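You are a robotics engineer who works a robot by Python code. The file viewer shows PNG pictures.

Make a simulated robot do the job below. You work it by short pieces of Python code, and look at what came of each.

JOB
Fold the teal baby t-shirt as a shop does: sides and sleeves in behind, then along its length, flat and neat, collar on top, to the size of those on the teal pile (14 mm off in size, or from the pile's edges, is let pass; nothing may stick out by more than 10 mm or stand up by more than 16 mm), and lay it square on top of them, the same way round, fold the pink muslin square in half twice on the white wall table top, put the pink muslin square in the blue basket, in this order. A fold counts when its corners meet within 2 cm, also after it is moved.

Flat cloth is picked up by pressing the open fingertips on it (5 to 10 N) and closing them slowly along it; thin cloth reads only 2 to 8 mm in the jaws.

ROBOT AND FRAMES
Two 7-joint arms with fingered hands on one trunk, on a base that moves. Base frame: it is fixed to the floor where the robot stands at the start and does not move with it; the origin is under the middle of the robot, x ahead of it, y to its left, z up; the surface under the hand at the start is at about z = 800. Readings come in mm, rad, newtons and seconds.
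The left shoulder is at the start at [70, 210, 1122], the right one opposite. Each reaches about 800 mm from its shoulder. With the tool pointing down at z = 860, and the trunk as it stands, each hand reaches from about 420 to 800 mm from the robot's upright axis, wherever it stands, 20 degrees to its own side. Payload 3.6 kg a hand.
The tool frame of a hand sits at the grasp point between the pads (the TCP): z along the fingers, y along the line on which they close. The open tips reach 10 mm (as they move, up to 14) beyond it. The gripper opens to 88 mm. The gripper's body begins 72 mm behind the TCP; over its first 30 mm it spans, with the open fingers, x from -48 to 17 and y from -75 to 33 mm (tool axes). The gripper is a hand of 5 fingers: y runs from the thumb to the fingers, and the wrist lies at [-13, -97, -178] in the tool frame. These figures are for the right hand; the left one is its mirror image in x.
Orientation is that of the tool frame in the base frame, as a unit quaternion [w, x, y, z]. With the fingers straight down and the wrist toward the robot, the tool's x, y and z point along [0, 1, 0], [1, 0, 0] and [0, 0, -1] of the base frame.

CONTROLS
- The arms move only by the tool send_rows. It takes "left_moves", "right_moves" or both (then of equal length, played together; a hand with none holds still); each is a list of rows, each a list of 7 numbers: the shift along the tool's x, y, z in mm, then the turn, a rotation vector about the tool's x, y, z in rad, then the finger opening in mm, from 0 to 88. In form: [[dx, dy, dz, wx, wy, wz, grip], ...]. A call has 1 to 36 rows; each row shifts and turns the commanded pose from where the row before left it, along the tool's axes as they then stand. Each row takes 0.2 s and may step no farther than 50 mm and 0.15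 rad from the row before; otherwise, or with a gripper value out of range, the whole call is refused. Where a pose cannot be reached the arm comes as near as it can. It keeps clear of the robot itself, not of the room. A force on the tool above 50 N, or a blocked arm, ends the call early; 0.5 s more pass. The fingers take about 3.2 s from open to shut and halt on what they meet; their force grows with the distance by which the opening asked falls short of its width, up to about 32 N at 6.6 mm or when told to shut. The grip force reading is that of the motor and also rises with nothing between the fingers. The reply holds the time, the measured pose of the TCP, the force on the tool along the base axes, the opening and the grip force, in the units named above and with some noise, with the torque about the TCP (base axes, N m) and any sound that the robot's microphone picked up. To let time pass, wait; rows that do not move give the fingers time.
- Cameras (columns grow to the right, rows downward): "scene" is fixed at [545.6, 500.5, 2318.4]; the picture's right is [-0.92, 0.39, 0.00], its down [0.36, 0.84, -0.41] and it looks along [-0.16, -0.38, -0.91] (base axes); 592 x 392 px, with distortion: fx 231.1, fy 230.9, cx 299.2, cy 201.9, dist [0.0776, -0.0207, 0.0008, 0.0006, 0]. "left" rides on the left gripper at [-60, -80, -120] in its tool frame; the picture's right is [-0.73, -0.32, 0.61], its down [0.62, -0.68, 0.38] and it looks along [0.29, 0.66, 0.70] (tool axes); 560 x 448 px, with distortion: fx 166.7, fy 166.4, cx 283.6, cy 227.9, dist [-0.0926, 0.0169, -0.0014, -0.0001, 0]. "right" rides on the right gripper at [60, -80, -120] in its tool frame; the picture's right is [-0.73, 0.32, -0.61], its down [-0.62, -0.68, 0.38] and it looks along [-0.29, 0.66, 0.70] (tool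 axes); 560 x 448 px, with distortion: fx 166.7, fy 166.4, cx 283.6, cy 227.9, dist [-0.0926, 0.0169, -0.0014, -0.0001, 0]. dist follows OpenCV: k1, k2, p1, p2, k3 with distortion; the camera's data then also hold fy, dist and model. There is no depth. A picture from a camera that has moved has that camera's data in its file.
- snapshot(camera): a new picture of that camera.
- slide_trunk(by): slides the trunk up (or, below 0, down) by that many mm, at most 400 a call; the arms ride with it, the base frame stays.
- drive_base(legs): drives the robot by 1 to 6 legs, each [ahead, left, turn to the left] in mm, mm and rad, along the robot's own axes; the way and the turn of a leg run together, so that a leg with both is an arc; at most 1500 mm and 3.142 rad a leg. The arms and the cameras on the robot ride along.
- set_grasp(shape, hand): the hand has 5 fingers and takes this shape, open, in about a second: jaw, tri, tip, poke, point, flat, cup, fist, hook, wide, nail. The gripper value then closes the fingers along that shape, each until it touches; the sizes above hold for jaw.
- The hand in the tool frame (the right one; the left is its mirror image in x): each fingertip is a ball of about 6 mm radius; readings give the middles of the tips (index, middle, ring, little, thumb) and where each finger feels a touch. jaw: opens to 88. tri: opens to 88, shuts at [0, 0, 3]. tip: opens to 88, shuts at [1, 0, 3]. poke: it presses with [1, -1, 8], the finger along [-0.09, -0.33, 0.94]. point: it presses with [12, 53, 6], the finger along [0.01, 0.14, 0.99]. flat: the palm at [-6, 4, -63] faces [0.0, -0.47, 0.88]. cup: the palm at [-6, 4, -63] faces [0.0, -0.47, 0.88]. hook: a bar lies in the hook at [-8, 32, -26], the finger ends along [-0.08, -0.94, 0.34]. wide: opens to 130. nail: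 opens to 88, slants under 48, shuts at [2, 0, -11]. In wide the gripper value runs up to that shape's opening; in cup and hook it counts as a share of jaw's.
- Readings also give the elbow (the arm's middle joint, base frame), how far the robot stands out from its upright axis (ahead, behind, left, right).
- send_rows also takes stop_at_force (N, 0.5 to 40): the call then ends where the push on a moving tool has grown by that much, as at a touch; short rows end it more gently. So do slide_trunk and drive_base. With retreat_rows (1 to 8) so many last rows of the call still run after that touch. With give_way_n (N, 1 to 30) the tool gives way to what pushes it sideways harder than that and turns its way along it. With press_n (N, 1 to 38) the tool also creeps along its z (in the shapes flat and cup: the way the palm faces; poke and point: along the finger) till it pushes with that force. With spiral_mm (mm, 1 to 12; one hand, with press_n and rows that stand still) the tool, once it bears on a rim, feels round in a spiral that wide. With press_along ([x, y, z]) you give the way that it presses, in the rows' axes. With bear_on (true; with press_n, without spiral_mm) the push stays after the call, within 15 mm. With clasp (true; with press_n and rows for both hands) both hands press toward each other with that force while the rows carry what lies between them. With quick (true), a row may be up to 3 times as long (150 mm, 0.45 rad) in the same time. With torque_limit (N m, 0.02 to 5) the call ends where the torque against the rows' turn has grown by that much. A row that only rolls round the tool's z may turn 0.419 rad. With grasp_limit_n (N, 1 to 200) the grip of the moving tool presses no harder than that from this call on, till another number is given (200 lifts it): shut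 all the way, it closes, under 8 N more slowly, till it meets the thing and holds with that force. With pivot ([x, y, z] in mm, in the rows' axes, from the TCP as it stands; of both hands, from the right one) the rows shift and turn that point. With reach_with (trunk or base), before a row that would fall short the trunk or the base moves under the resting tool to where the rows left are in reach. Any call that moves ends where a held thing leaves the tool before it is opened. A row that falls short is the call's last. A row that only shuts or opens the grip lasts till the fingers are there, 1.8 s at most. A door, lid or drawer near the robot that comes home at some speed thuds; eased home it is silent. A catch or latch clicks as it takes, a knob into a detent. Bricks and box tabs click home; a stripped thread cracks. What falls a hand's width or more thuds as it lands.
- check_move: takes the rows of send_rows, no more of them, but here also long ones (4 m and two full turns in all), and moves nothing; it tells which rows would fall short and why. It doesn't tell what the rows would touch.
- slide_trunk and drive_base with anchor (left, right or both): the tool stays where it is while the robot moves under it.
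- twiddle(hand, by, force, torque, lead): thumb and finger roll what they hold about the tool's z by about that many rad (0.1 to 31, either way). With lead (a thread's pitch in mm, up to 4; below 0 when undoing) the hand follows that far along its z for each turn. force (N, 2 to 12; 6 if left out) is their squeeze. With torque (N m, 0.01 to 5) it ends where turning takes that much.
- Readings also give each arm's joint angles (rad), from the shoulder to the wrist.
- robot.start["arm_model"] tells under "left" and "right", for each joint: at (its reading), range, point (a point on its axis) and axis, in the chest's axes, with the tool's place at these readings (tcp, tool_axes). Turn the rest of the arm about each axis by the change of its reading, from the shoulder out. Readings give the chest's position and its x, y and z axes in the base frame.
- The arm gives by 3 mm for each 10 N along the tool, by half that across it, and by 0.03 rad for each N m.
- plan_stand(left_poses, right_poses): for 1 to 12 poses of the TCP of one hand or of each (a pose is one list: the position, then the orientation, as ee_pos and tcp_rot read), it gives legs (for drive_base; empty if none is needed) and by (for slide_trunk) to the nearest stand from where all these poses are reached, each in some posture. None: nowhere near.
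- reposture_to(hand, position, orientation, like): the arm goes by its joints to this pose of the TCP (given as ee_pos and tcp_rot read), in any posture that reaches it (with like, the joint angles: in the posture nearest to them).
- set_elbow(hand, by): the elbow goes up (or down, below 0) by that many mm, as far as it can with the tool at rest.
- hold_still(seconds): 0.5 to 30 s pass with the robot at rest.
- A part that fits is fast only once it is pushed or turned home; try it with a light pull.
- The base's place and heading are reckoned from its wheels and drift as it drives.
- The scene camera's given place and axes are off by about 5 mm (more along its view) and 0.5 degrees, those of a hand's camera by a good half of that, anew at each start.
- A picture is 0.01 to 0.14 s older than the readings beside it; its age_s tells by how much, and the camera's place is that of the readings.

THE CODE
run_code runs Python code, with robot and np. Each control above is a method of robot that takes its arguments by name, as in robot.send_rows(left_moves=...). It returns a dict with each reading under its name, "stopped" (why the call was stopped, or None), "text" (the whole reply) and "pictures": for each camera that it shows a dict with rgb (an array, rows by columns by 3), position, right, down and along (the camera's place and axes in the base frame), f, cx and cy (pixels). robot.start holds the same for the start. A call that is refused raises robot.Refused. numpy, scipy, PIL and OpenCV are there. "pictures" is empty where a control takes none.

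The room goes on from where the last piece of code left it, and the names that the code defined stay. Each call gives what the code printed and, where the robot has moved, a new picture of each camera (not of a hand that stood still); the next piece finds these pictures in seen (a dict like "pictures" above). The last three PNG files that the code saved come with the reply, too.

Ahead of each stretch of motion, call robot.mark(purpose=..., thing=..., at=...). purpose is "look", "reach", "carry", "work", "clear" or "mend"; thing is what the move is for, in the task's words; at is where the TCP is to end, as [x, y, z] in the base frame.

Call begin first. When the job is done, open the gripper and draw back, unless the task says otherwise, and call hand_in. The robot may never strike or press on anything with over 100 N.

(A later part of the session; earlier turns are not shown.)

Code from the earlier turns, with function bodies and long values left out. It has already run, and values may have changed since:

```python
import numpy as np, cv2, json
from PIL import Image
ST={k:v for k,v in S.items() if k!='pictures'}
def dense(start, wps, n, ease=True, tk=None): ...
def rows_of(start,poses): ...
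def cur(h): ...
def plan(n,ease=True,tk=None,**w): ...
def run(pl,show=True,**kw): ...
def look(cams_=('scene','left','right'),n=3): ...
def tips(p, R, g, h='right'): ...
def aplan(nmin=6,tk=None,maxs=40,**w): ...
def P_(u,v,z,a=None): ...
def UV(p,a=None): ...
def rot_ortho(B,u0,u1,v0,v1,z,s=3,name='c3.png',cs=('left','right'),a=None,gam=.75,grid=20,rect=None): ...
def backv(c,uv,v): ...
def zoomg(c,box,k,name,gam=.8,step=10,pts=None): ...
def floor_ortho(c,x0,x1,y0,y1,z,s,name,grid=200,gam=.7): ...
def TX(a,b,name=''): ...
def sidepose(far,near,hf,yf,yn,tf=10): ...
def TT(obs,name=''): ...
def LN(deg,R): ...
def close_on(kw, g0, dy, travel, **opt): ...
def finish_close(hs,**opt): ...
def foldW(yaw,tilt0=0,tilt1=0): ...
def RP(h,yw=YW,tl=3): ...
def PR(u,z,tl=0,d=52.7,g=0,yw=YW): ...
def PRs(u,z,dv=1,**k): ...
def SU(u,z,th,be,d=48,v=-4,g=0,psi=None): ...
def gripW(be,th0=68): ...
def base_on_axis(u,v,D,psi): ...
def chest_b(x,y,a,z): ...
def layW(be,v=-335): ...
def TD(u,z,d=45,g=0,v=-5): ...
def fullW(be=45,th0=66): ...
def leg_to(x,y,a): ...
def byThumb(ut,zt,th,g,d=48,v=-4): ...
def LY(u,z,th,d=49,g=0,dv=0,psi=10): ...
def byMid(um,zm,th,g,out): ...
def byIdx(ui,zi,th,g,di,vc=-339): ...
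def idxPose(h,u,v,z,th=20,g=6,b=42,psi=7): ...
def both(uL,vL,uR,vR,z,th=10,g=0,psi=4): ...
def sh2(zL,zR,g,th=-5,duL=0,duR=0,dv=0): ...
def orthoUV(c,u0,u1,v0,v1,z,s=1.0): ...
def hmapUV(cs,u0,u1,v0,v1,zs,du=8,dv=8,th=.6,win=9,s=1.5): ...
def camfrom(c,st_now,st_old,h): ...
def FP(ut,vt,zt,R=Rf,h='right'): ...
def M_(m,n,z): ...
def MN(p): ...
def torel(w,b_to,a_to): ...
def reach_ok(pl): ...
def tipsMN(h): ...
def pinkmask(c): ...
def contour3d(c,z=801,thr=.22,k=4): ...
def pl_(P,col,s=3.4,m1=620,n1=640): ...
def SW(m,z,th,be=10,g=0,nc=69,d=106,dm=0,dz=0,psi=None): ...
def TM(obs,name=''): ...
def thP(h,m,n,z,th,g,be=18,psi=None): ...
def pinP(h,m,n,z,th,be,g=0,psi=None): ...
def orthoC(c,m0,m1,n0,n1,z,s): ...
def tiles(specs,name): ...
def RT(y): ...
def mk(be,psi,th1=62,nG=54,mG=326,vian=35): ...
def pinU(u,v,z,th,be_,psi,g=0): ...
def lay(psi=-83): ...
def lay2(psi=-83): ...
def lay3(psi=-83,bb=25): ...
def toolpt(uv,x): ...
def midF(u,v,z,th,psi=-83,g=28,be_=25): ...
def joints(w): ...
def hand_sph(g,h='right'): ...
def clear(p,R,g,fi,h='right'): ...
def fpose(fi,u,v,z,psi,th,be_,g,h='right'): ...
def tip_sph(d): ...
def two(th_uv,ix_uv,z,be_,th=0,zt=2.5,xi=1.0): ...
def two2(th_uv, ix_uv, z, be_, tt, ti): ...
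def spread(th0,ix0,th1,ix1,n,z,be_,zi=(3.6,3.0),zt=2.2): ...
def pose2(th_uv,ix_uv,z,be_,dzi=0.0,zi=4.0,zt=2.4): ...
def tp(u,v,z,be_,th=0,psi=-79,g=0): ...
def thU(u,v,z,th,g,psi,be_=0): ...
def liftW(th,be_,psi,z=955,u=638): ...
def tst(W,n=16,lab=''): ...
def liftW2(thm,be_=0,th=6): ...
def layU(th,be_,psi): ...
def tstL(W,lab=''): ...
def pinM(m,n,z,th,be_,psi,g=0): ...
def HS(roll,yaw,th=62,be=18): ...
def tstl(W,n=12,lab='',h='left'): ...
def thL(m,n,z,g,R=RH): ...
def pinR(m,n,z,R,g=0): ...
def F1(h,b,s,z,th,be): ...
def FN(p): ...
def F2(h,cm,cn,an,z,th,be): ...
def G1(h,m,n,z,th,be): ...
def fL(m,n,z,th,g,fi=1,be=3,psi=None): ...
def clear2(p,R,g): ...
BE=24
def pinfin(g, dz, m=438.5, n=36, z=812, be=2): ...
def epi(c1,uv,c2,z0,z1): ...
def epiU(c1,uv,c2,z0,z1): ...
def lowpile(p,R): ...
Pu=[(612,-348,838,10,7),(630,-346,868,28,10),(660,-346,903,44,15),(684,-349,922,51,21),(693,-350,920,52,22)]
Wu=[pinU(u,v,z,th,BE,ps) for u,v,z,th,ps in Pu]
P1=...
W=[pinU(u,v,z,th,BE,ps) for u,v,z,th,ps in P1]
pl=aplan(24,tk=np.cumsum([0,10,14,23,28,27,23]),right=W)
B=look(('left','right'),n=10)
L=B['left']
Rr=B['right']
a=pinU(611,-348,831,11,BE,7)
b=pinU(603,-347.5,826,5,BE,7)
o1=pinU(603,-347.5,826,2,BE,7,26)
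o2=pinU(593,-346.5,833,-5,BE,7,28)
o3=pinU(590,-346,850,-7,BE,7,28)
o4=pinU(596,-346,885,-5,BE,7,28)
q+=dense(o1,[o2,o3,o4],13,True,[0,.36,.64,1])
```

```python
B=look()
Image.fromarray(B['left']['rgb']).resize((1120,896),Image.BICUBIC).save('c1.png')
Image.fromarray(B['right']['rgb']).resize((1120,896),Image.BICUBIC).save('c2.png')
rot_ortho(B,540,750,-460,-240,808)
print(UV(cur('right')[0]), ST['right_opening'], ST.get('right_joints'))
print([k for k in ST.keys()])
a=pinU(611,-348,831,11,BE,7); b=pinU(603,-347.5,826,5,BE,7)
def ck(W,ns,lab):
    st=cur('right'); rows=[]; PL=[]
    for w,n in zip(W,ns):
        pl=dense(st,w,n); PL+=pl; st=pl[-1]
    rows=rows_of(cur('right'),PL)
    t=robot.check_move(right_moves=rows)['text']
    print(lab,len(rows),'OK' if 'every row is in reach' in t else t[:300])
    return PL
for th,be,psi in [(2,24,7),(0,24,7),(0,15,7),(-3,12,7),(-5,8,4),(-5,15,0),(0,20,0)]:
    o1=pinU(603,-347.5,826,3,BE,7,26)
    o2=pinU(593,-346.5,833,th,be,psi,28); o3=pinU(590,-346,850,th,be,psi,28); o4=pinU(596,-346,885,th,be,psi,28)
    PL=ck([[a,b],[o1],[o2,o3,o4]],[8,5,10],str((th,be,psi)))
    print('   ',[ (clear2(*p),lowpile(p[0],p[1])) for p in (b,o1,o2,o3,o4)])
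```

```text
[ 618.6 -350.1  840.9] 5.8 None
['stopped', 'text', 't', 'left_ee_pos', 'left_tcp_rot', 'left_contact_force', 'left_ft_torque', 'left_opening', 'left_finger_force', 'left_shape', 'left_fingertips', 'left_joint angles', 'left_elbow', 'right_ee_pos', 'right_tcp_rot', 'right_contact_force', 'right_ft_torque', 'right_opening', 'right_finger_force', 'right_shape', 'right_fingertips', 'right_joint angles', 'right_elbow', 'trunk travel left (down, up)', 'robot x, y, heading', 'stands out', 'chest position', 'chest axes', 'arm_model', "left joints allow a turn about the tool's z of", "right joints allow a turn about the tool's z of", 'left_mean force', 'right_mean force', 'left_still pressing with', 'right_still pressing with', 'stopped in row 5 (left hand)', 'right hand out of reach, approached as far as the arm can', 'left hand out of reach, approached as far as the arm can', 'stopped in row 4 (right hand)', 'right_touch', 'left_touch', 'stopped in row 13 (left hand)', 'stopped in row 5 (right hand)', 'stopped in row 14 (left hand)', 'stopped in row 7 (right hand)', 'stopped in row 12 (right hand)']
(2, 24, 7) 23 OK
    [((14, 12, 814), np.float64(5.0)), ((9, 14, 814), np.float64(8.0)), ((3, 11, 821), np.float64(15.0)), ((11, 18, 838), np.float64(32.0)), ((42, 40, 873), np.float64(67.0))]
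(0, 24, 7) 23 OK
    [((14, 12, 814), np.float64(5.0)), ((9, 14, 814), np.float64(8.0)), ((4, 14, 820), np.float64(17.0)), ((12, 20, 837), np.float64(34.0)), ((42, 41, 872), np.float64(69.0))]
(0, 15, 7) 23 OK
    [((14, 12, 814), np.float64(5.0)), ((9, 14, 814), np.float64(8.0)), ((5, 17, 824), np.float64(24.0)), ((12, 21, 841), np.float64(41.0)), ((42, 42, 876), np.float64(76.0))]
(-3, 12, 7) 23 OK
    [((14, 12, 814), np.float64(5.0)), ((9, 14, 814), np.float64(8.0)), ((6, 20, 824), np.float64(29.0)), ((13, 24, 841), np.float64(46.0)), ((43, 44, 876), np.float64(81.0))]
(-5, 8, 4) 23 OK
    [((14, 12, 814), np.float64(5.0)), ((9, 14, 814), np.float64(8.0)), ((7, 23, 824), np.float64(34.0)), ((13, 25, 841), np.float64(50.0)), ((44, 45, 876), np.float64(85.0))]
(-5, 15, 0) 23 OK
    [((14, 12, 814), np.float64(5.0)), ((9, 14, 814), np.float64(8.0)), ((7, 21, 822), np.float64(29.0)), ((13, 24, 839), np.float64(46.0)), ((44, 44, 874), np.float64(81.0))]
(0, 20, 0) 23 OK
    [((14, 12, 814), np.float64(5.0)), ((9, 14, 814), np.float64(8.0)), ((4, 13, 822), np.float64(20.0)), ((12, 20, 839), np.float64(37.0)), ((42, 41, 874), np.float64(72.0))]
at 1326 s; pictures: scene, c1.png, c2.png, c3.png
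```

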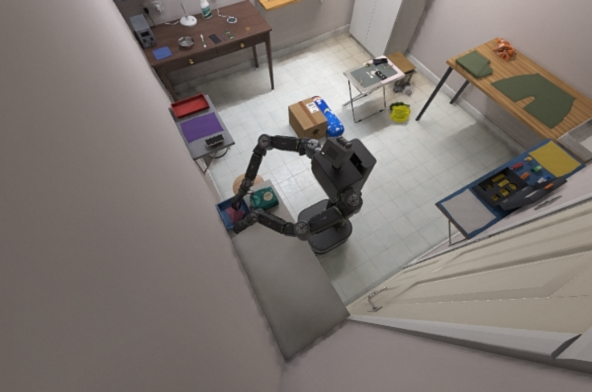

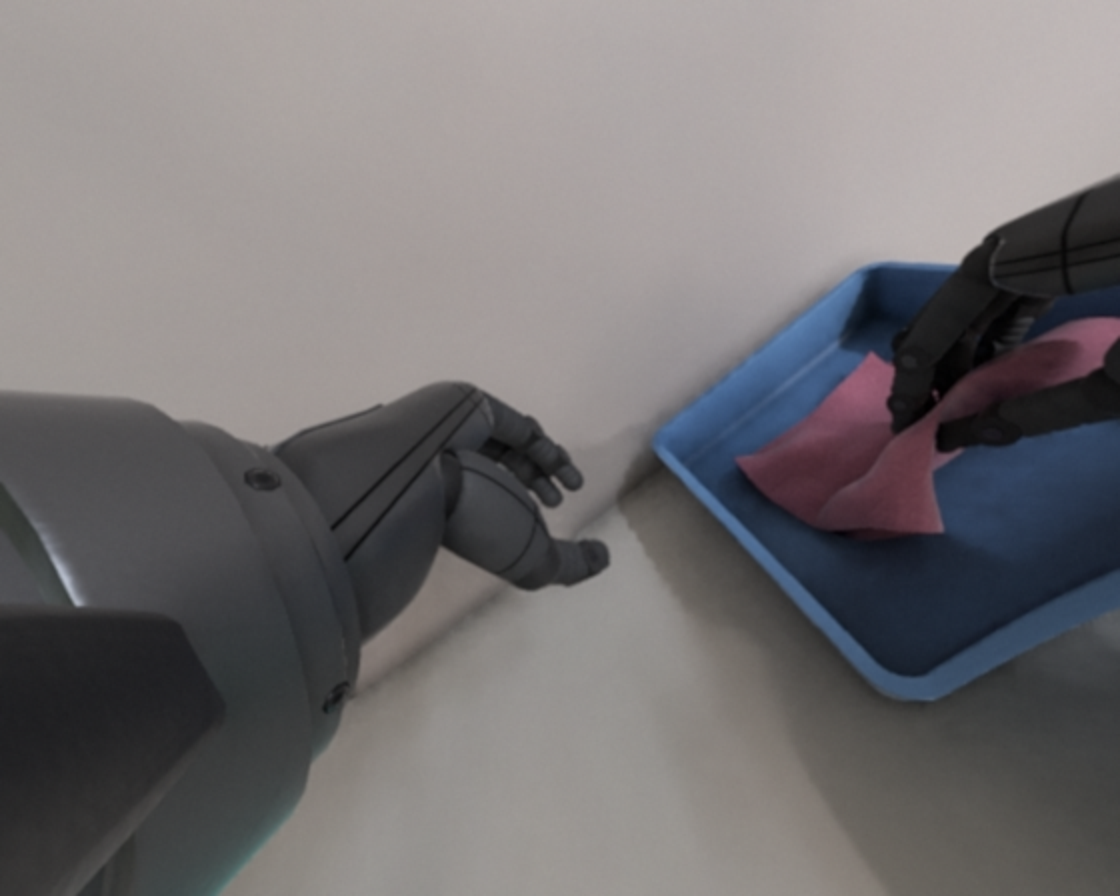

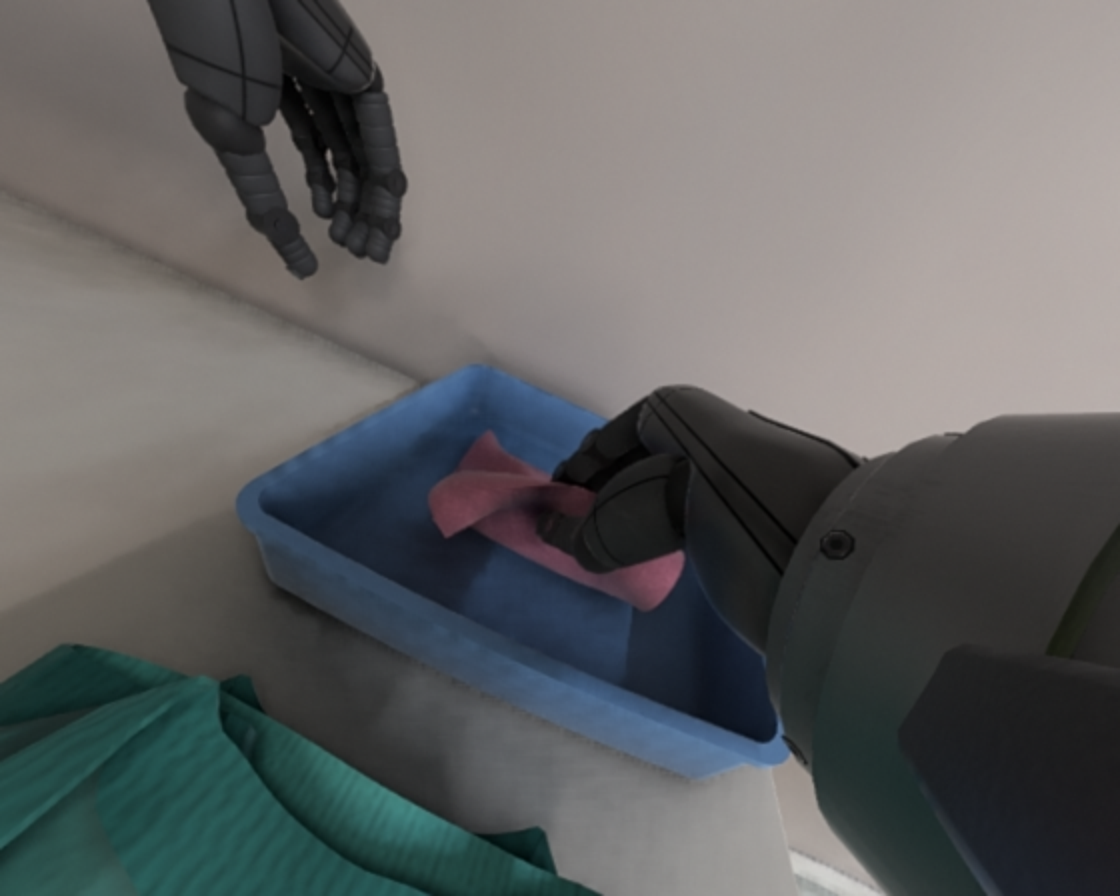

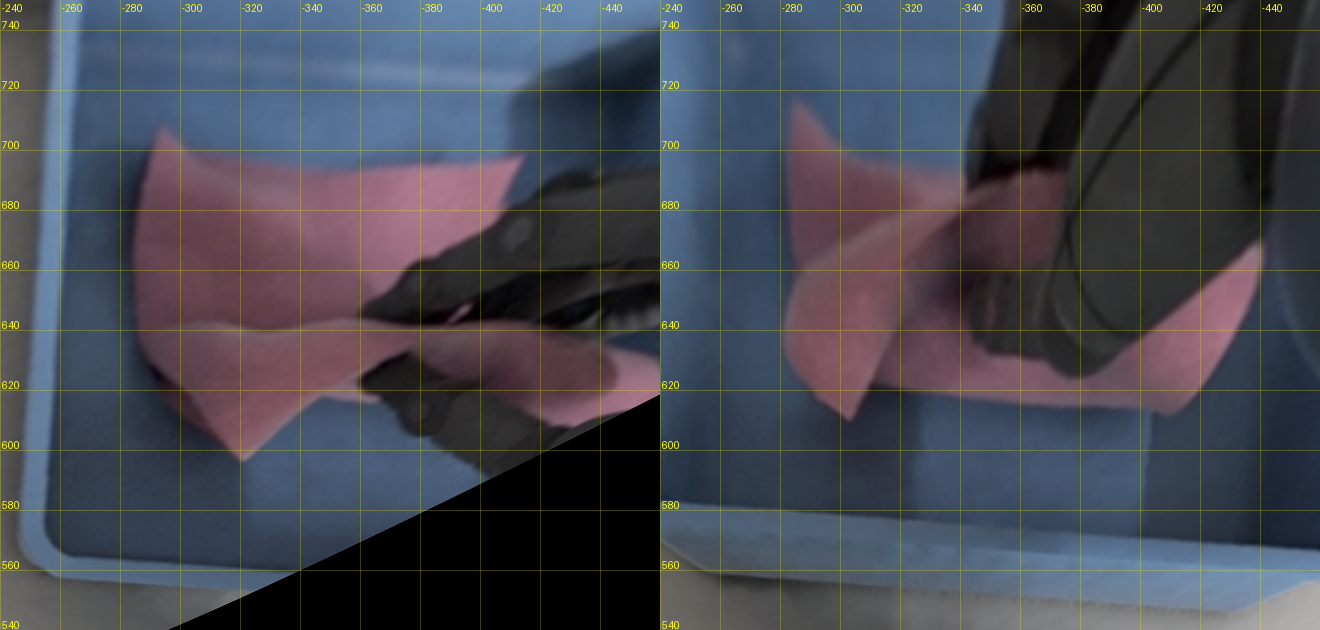

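```python
a=pinU(611,-348,831,11,BE,7); b=pinU(603,-347.5,826,5,BE,7)
robot.mark(purpose='carry',thing='pink muslin square',at=[float(x) for x in b[0]])
pl=plan(8,right=[a,b])
assert reach_ok(pl)
run(pl)
B=look()
zoomg(B['left'],(340,110,560,370),4,'c1.png')
zoomg(B['right'],(110,160,410,400),4,'c2.png')
rot_ortho(B,540,750,-460,-240,808)
```

```text
t 1328.3 stopped None
  left [693.6, -65.5, 904.8] F [0.6, -0.2, 0.8] open 27.5 ff 0.1 elbow [357.0, 168.0, 1115.0]
  right [658.2, -227.4, 829.1] F [-0.6, 1.0, 1.2] open 5.4 ff 10.1 elbow [367.0, -434.0, 1175.0]
  err right [ 0.1  0.1 -0.1] deg 0.3
at 1328 s; pictures: scene, right, c1.png, c2.png, c3.png
```

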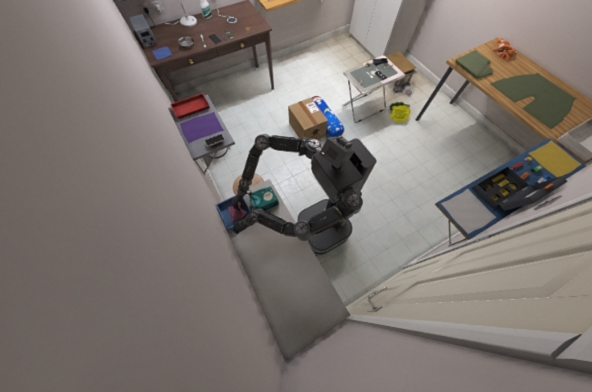

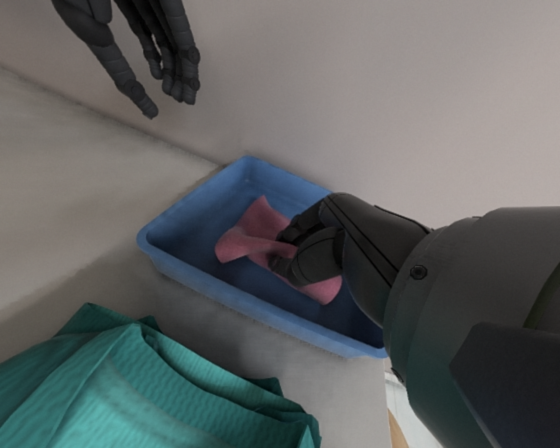

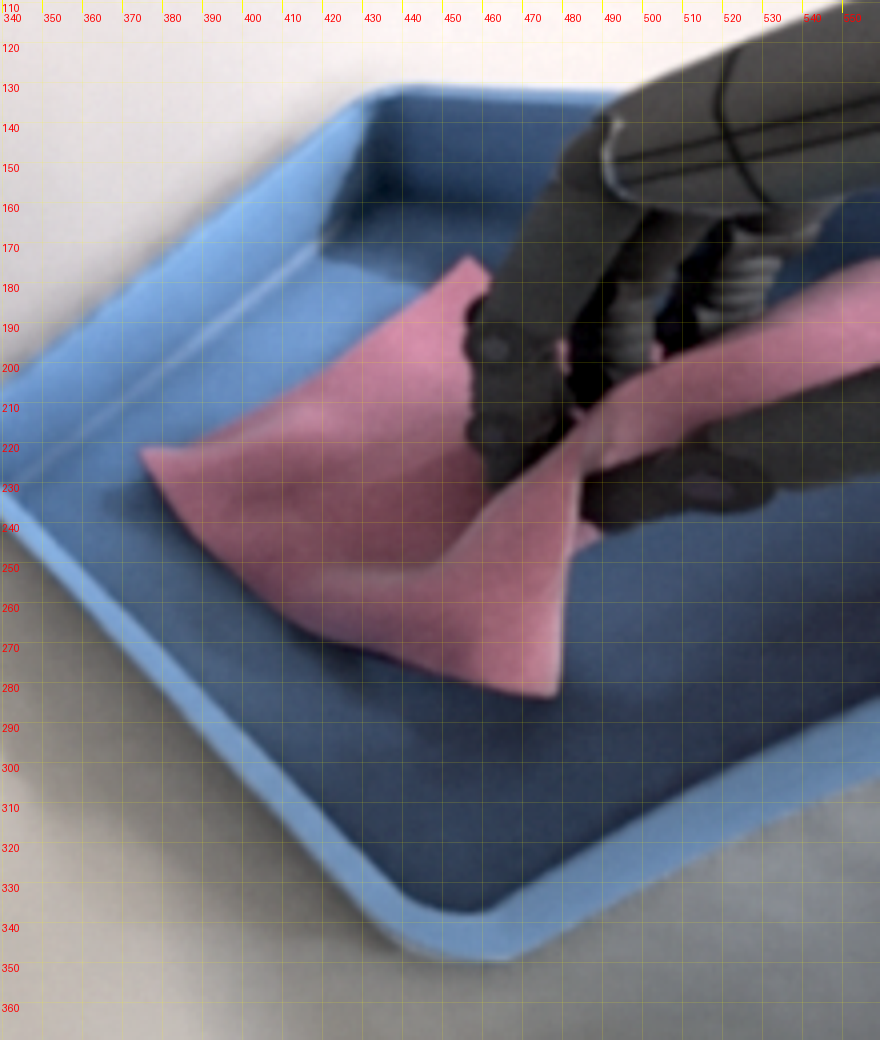

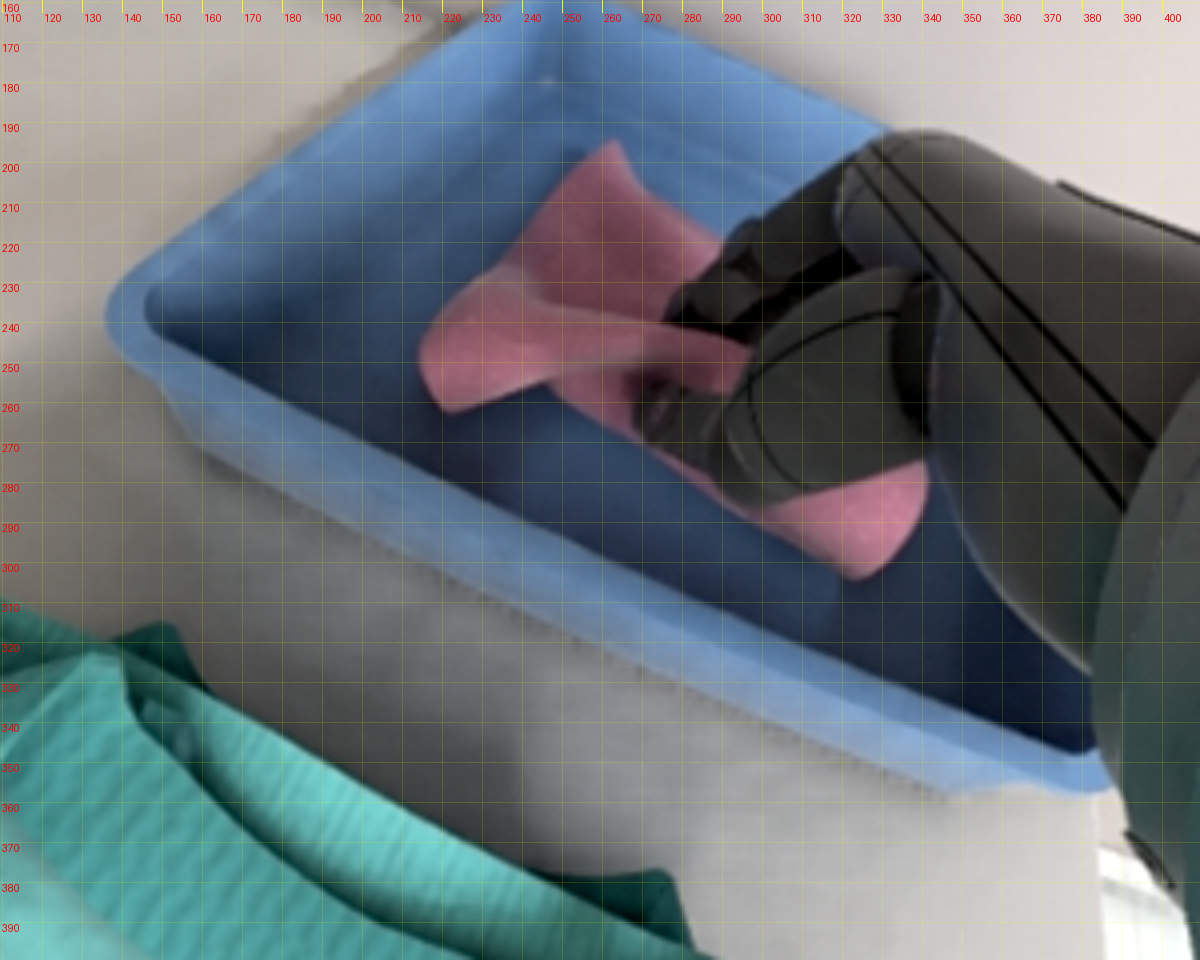

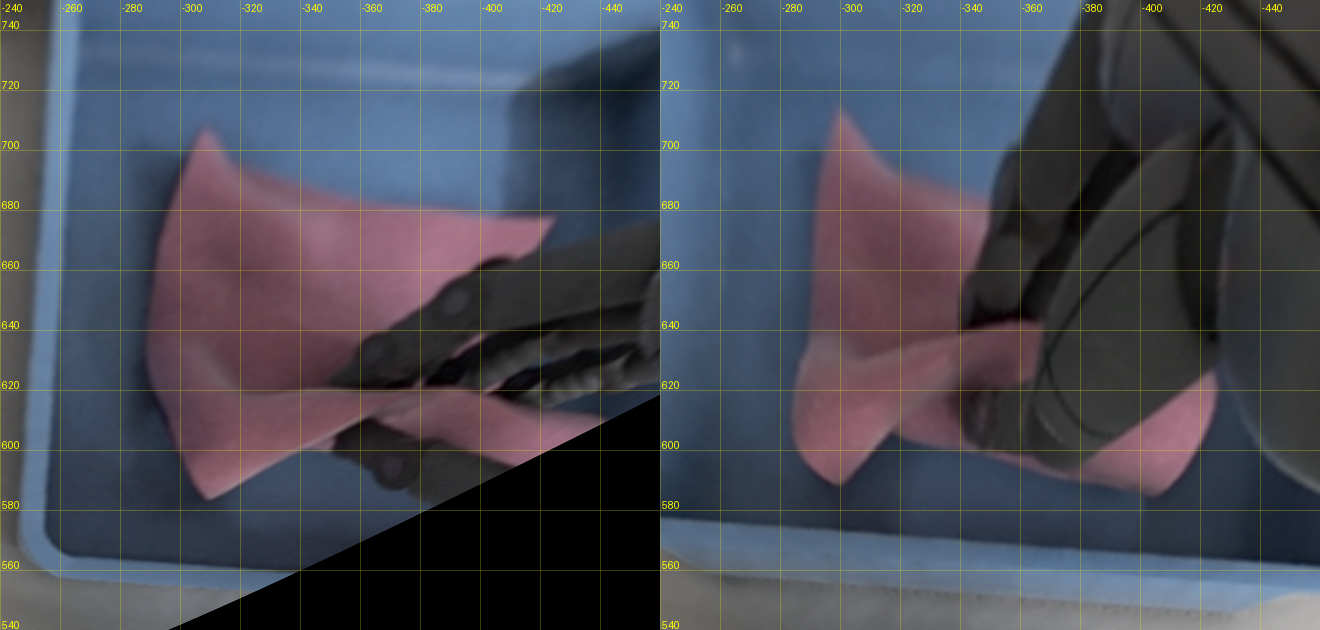

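```python
o1=pinU(599,-347,827,2,20,7,22)
o2=pinU(593,-346.5,833,-3,12,7,28)
print([(clear2(*p),lowpile(p[0],p[1])) for p in (o1,o2)])
robot.mark(purpose='clear',thing='pink muslin square',at=[float(x) for x in o2[0]])
pl={'right':dense(cur('right'),[o1,o2],10,tk=[0,1,1.7])}
assert reach_ok(pl)
run(pl)
B=look()
zoomg(B['left'],(340,110,560,370),4,'c1.png')
zoomg(B['right'],(110,160,410,400),4,'c2.png')
rot_ortho(B,540,750,-460,-240,808)
```

```text
[((8, 14, 817), np.float64(13.0)), ((6, 20, 824), np.float64(29.0))]
t 1332.1 stopped None
  left [693.6, -65.4, 904.8] F [1.2, -0.3, 0.6] open 27.5 ff 0.1 elbow [357.0, 168.0, 1116.0]
  right [648.2, -228.0, 836.4] F [0.2, 0.5, 0.5] open 26.9 ff 0.0 elbow [355.0, -449.0, 1143.0]
  err right [-0.3 -0.3 -0. ] deg 0.4
at 1332 s; pictures: scene, right, c1.png, c2.png, c3.png
```

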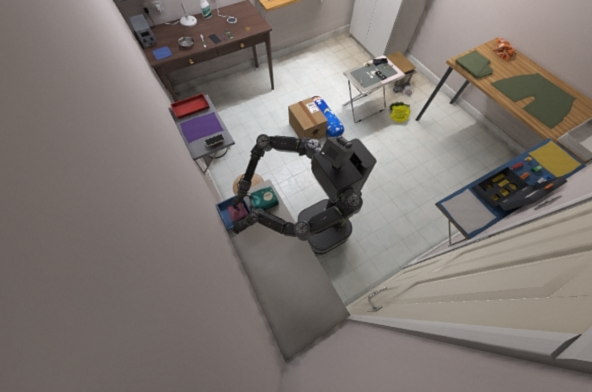

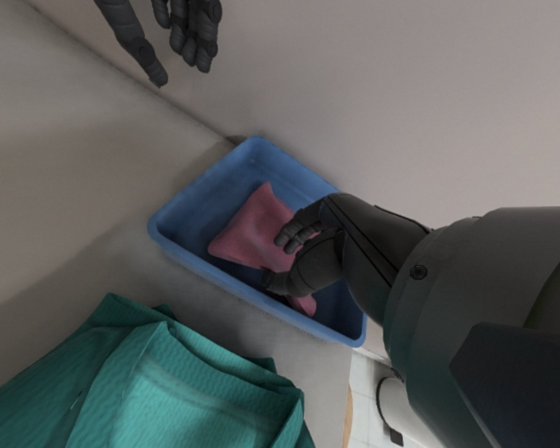

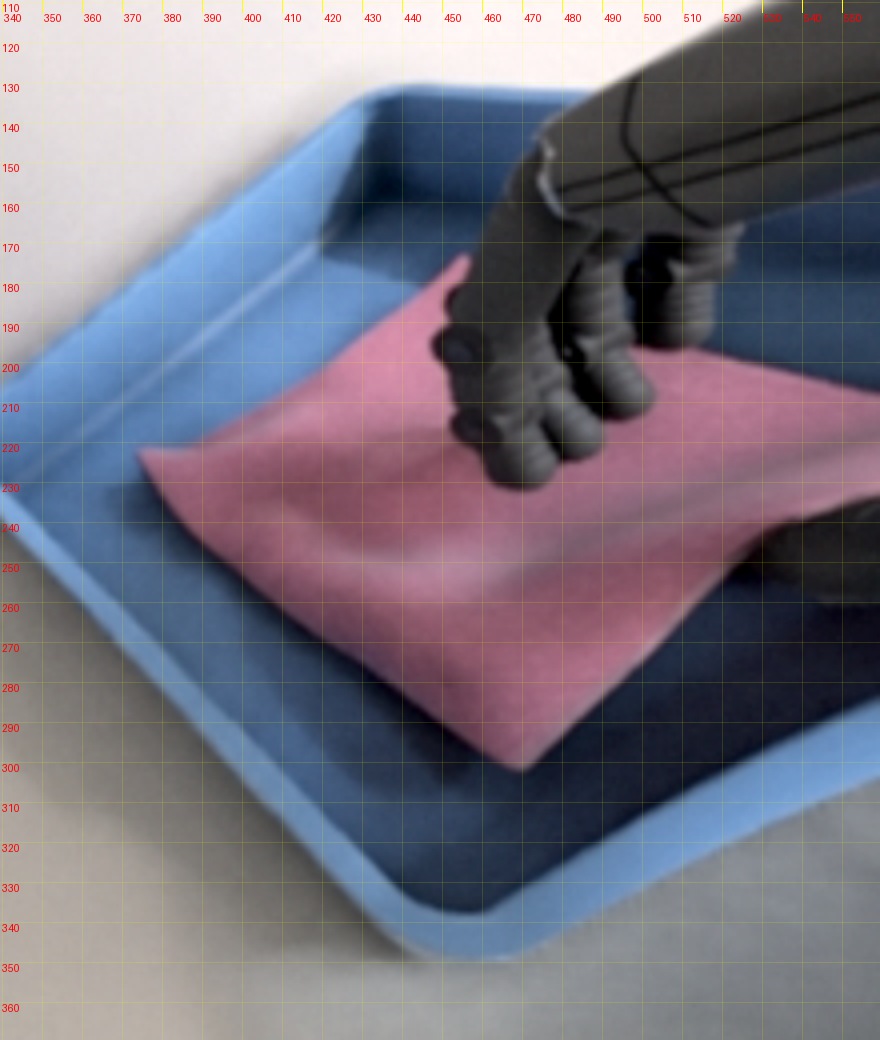

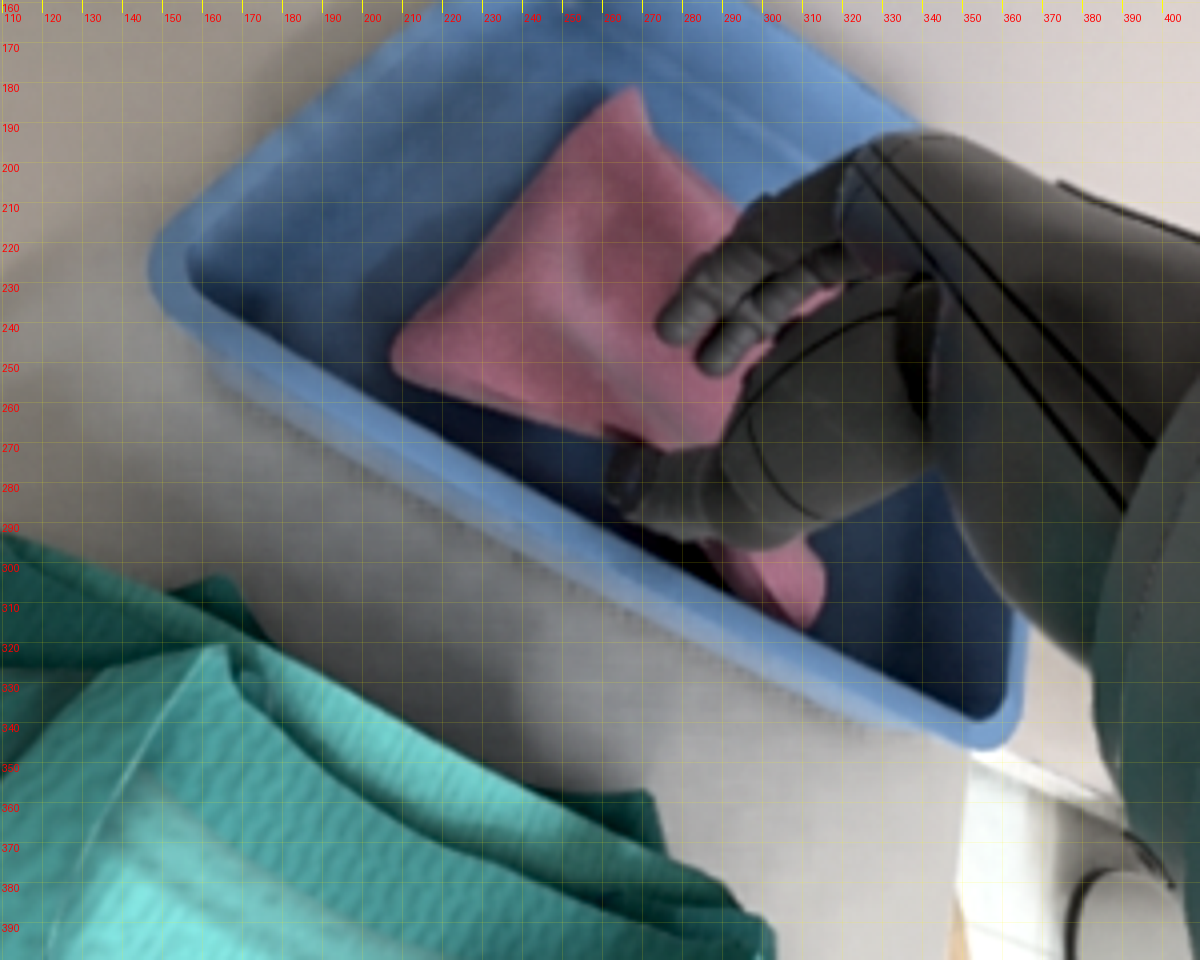

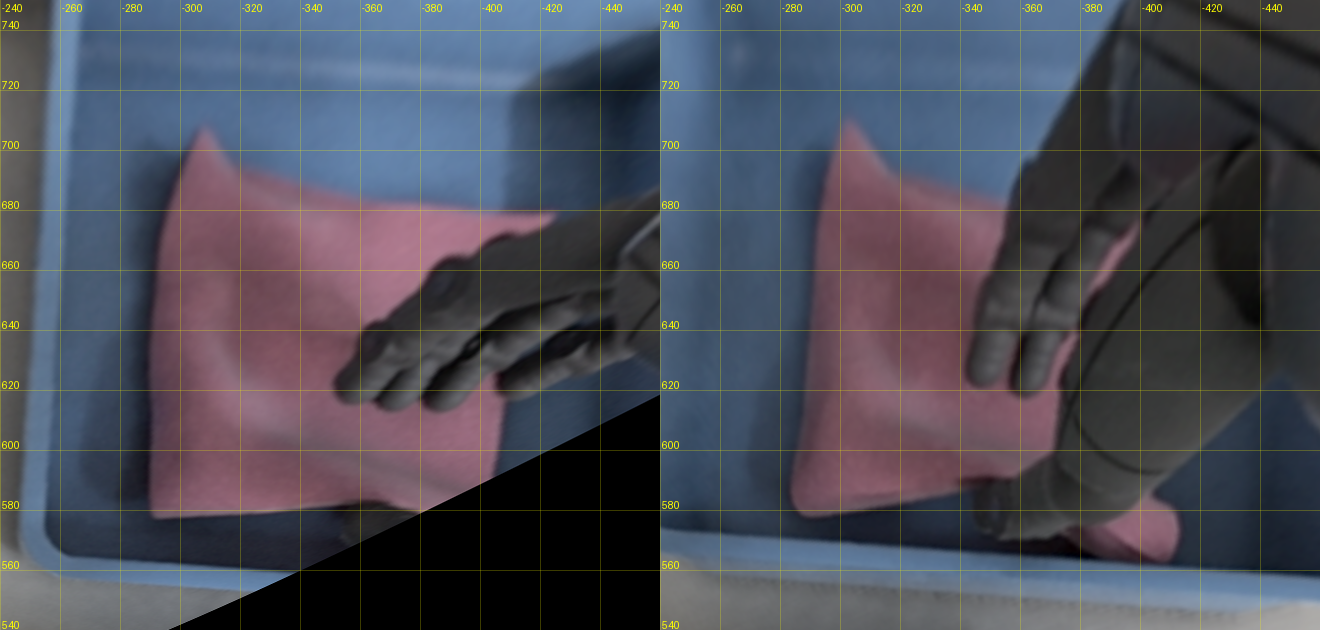

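```python
o3=pinU(590.5,-346,845,-4,10,6,28)
o4=pinU(594,-352,868,-4,8,5,28)
o5=pinU(625,-412,895,0,6,2,28)
pl={'right':dense(cur('right'),[o3,o4,o5],14,tk=[0,1,1.8,3])}
print([(clear2(*p)) for p in pl['right']])
assert reach_ok(pl)
robot.mark(purpose='clear',thing='pink muslin square',at=[float(x) for x in o5[0]])
run(pl)
B=look()
zoomg(B['left'],(340,110,560,370),4,'c1.png')
zoomg(B['right'],(110,160,410,400),4,'c2.png')
rot_ortho(B,540,750,-460,-240,808)
```

```text
[(5, 20, 824), (5, 19, 825), (6, 20, 826), (7, 20, 828), (9, 22, 833), (12, 25, 839), (20, 30, 850), (30, 35, 861), (40, 43, 870), (50, 53, 877), (59, 60, 882), (65, 66, 885), (69, 70, 887), (71, 72, 888)]
t 1335.3 stopped None
  left [693.7, -65.4, 904.8] F [1.1, 0.0, 0.5] open 27.5 ff 0.1 elbow [357.0, 169.0, 1115.0]
  right [692.1, -285.2, 897.7] F [-1.4, 0.6, 0.7] open 26.9 ff 0.0 elbow [352.0, -455.0, 1171.0]
  err right [-0.   0.3 -0.8] deg 0.5
at 1335 s; pictures: scene, right, c1.png, c2.png, c3.png
```

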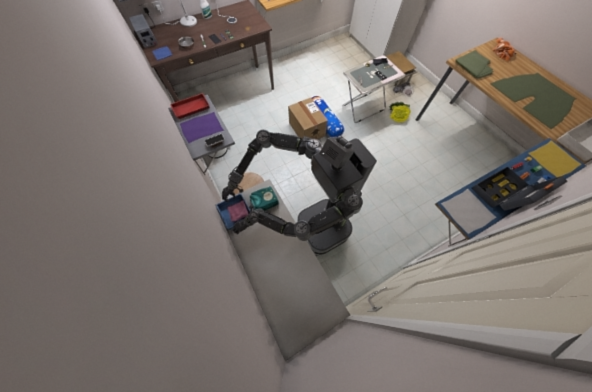

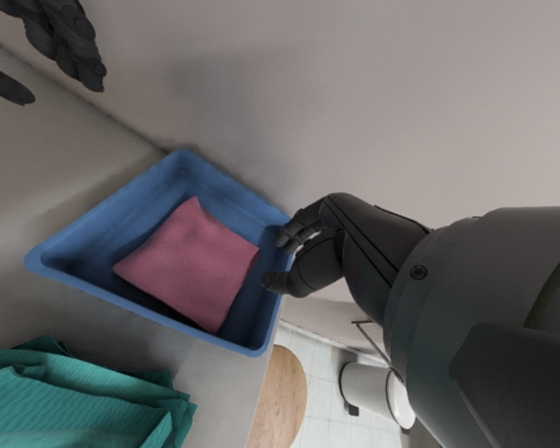

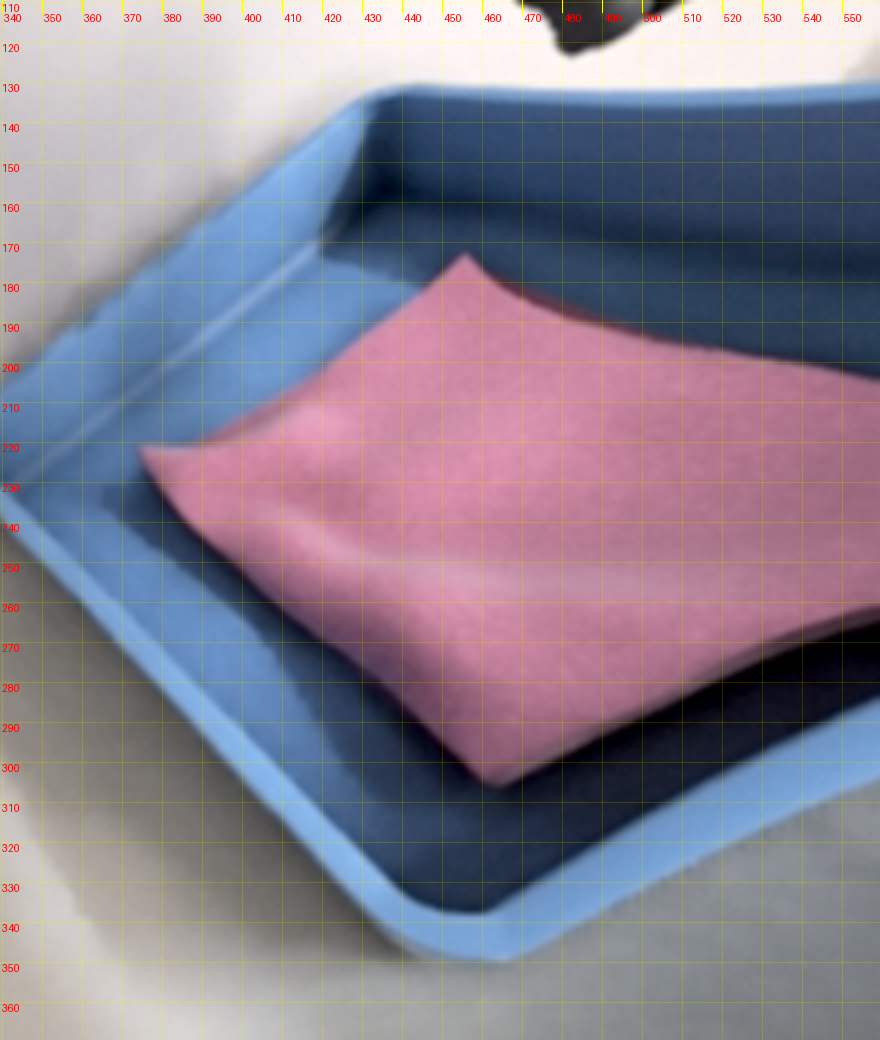

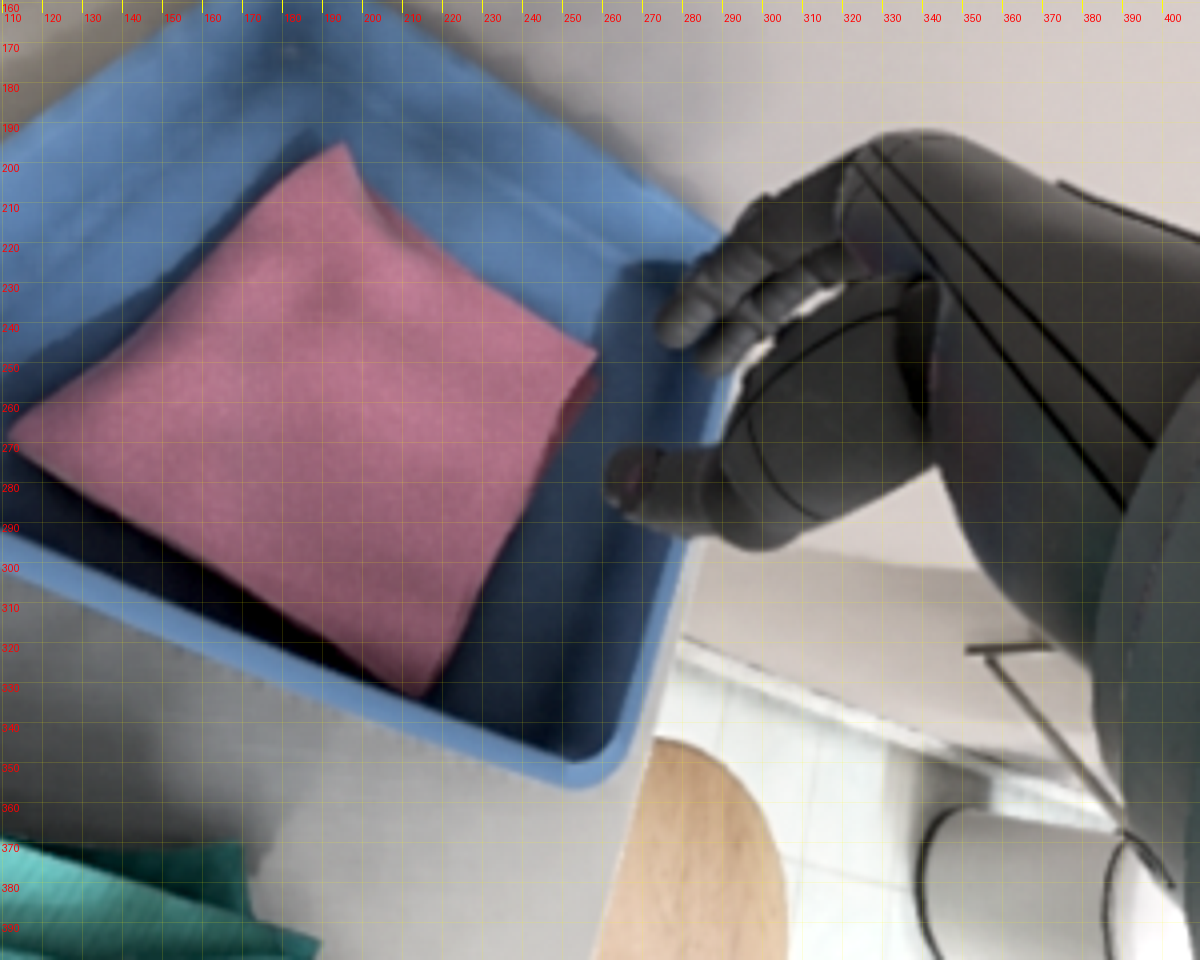

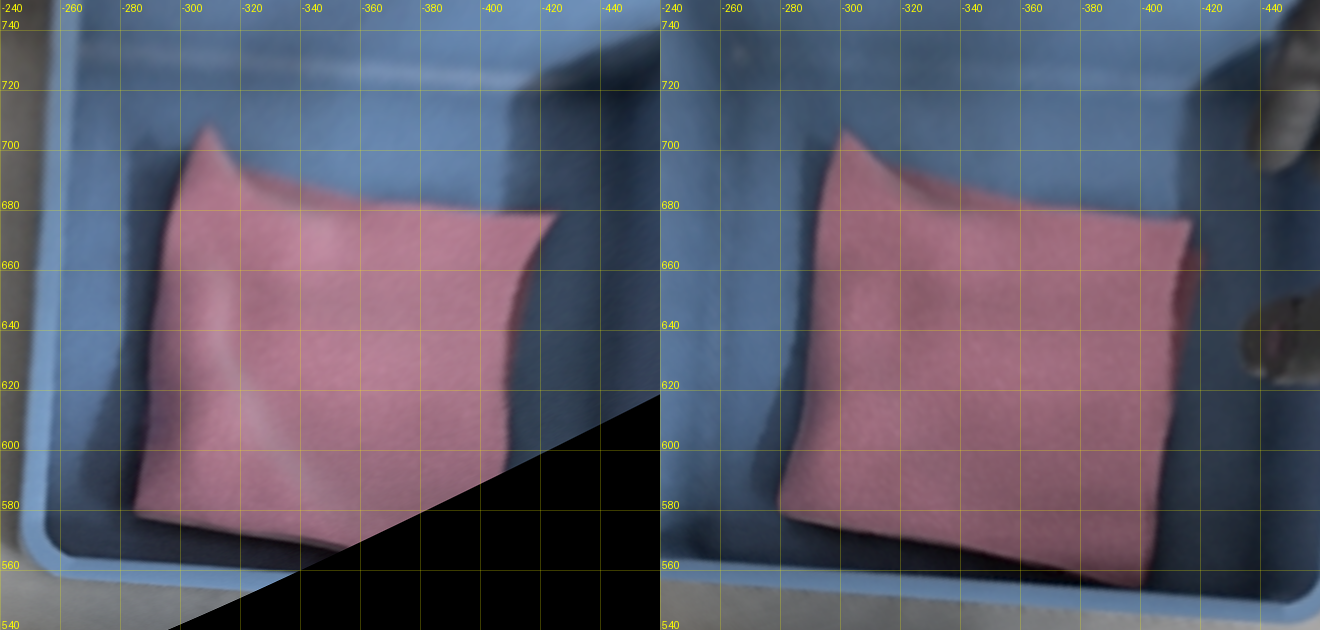

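```python
B=look(n=8)
B475=B
zoomg(B['left'],(355,160,485,260),9,'c1.png',step=5)
zoomg(B['right'],(170,180,280,290),10,'c2.png',step=5)
rot_ortho(B,640,730,-440,-280,812,s=5,gam=.6,grid=10)
```

```text
at 1335 s; pictures: c1.png, c2.png, c3.png
```

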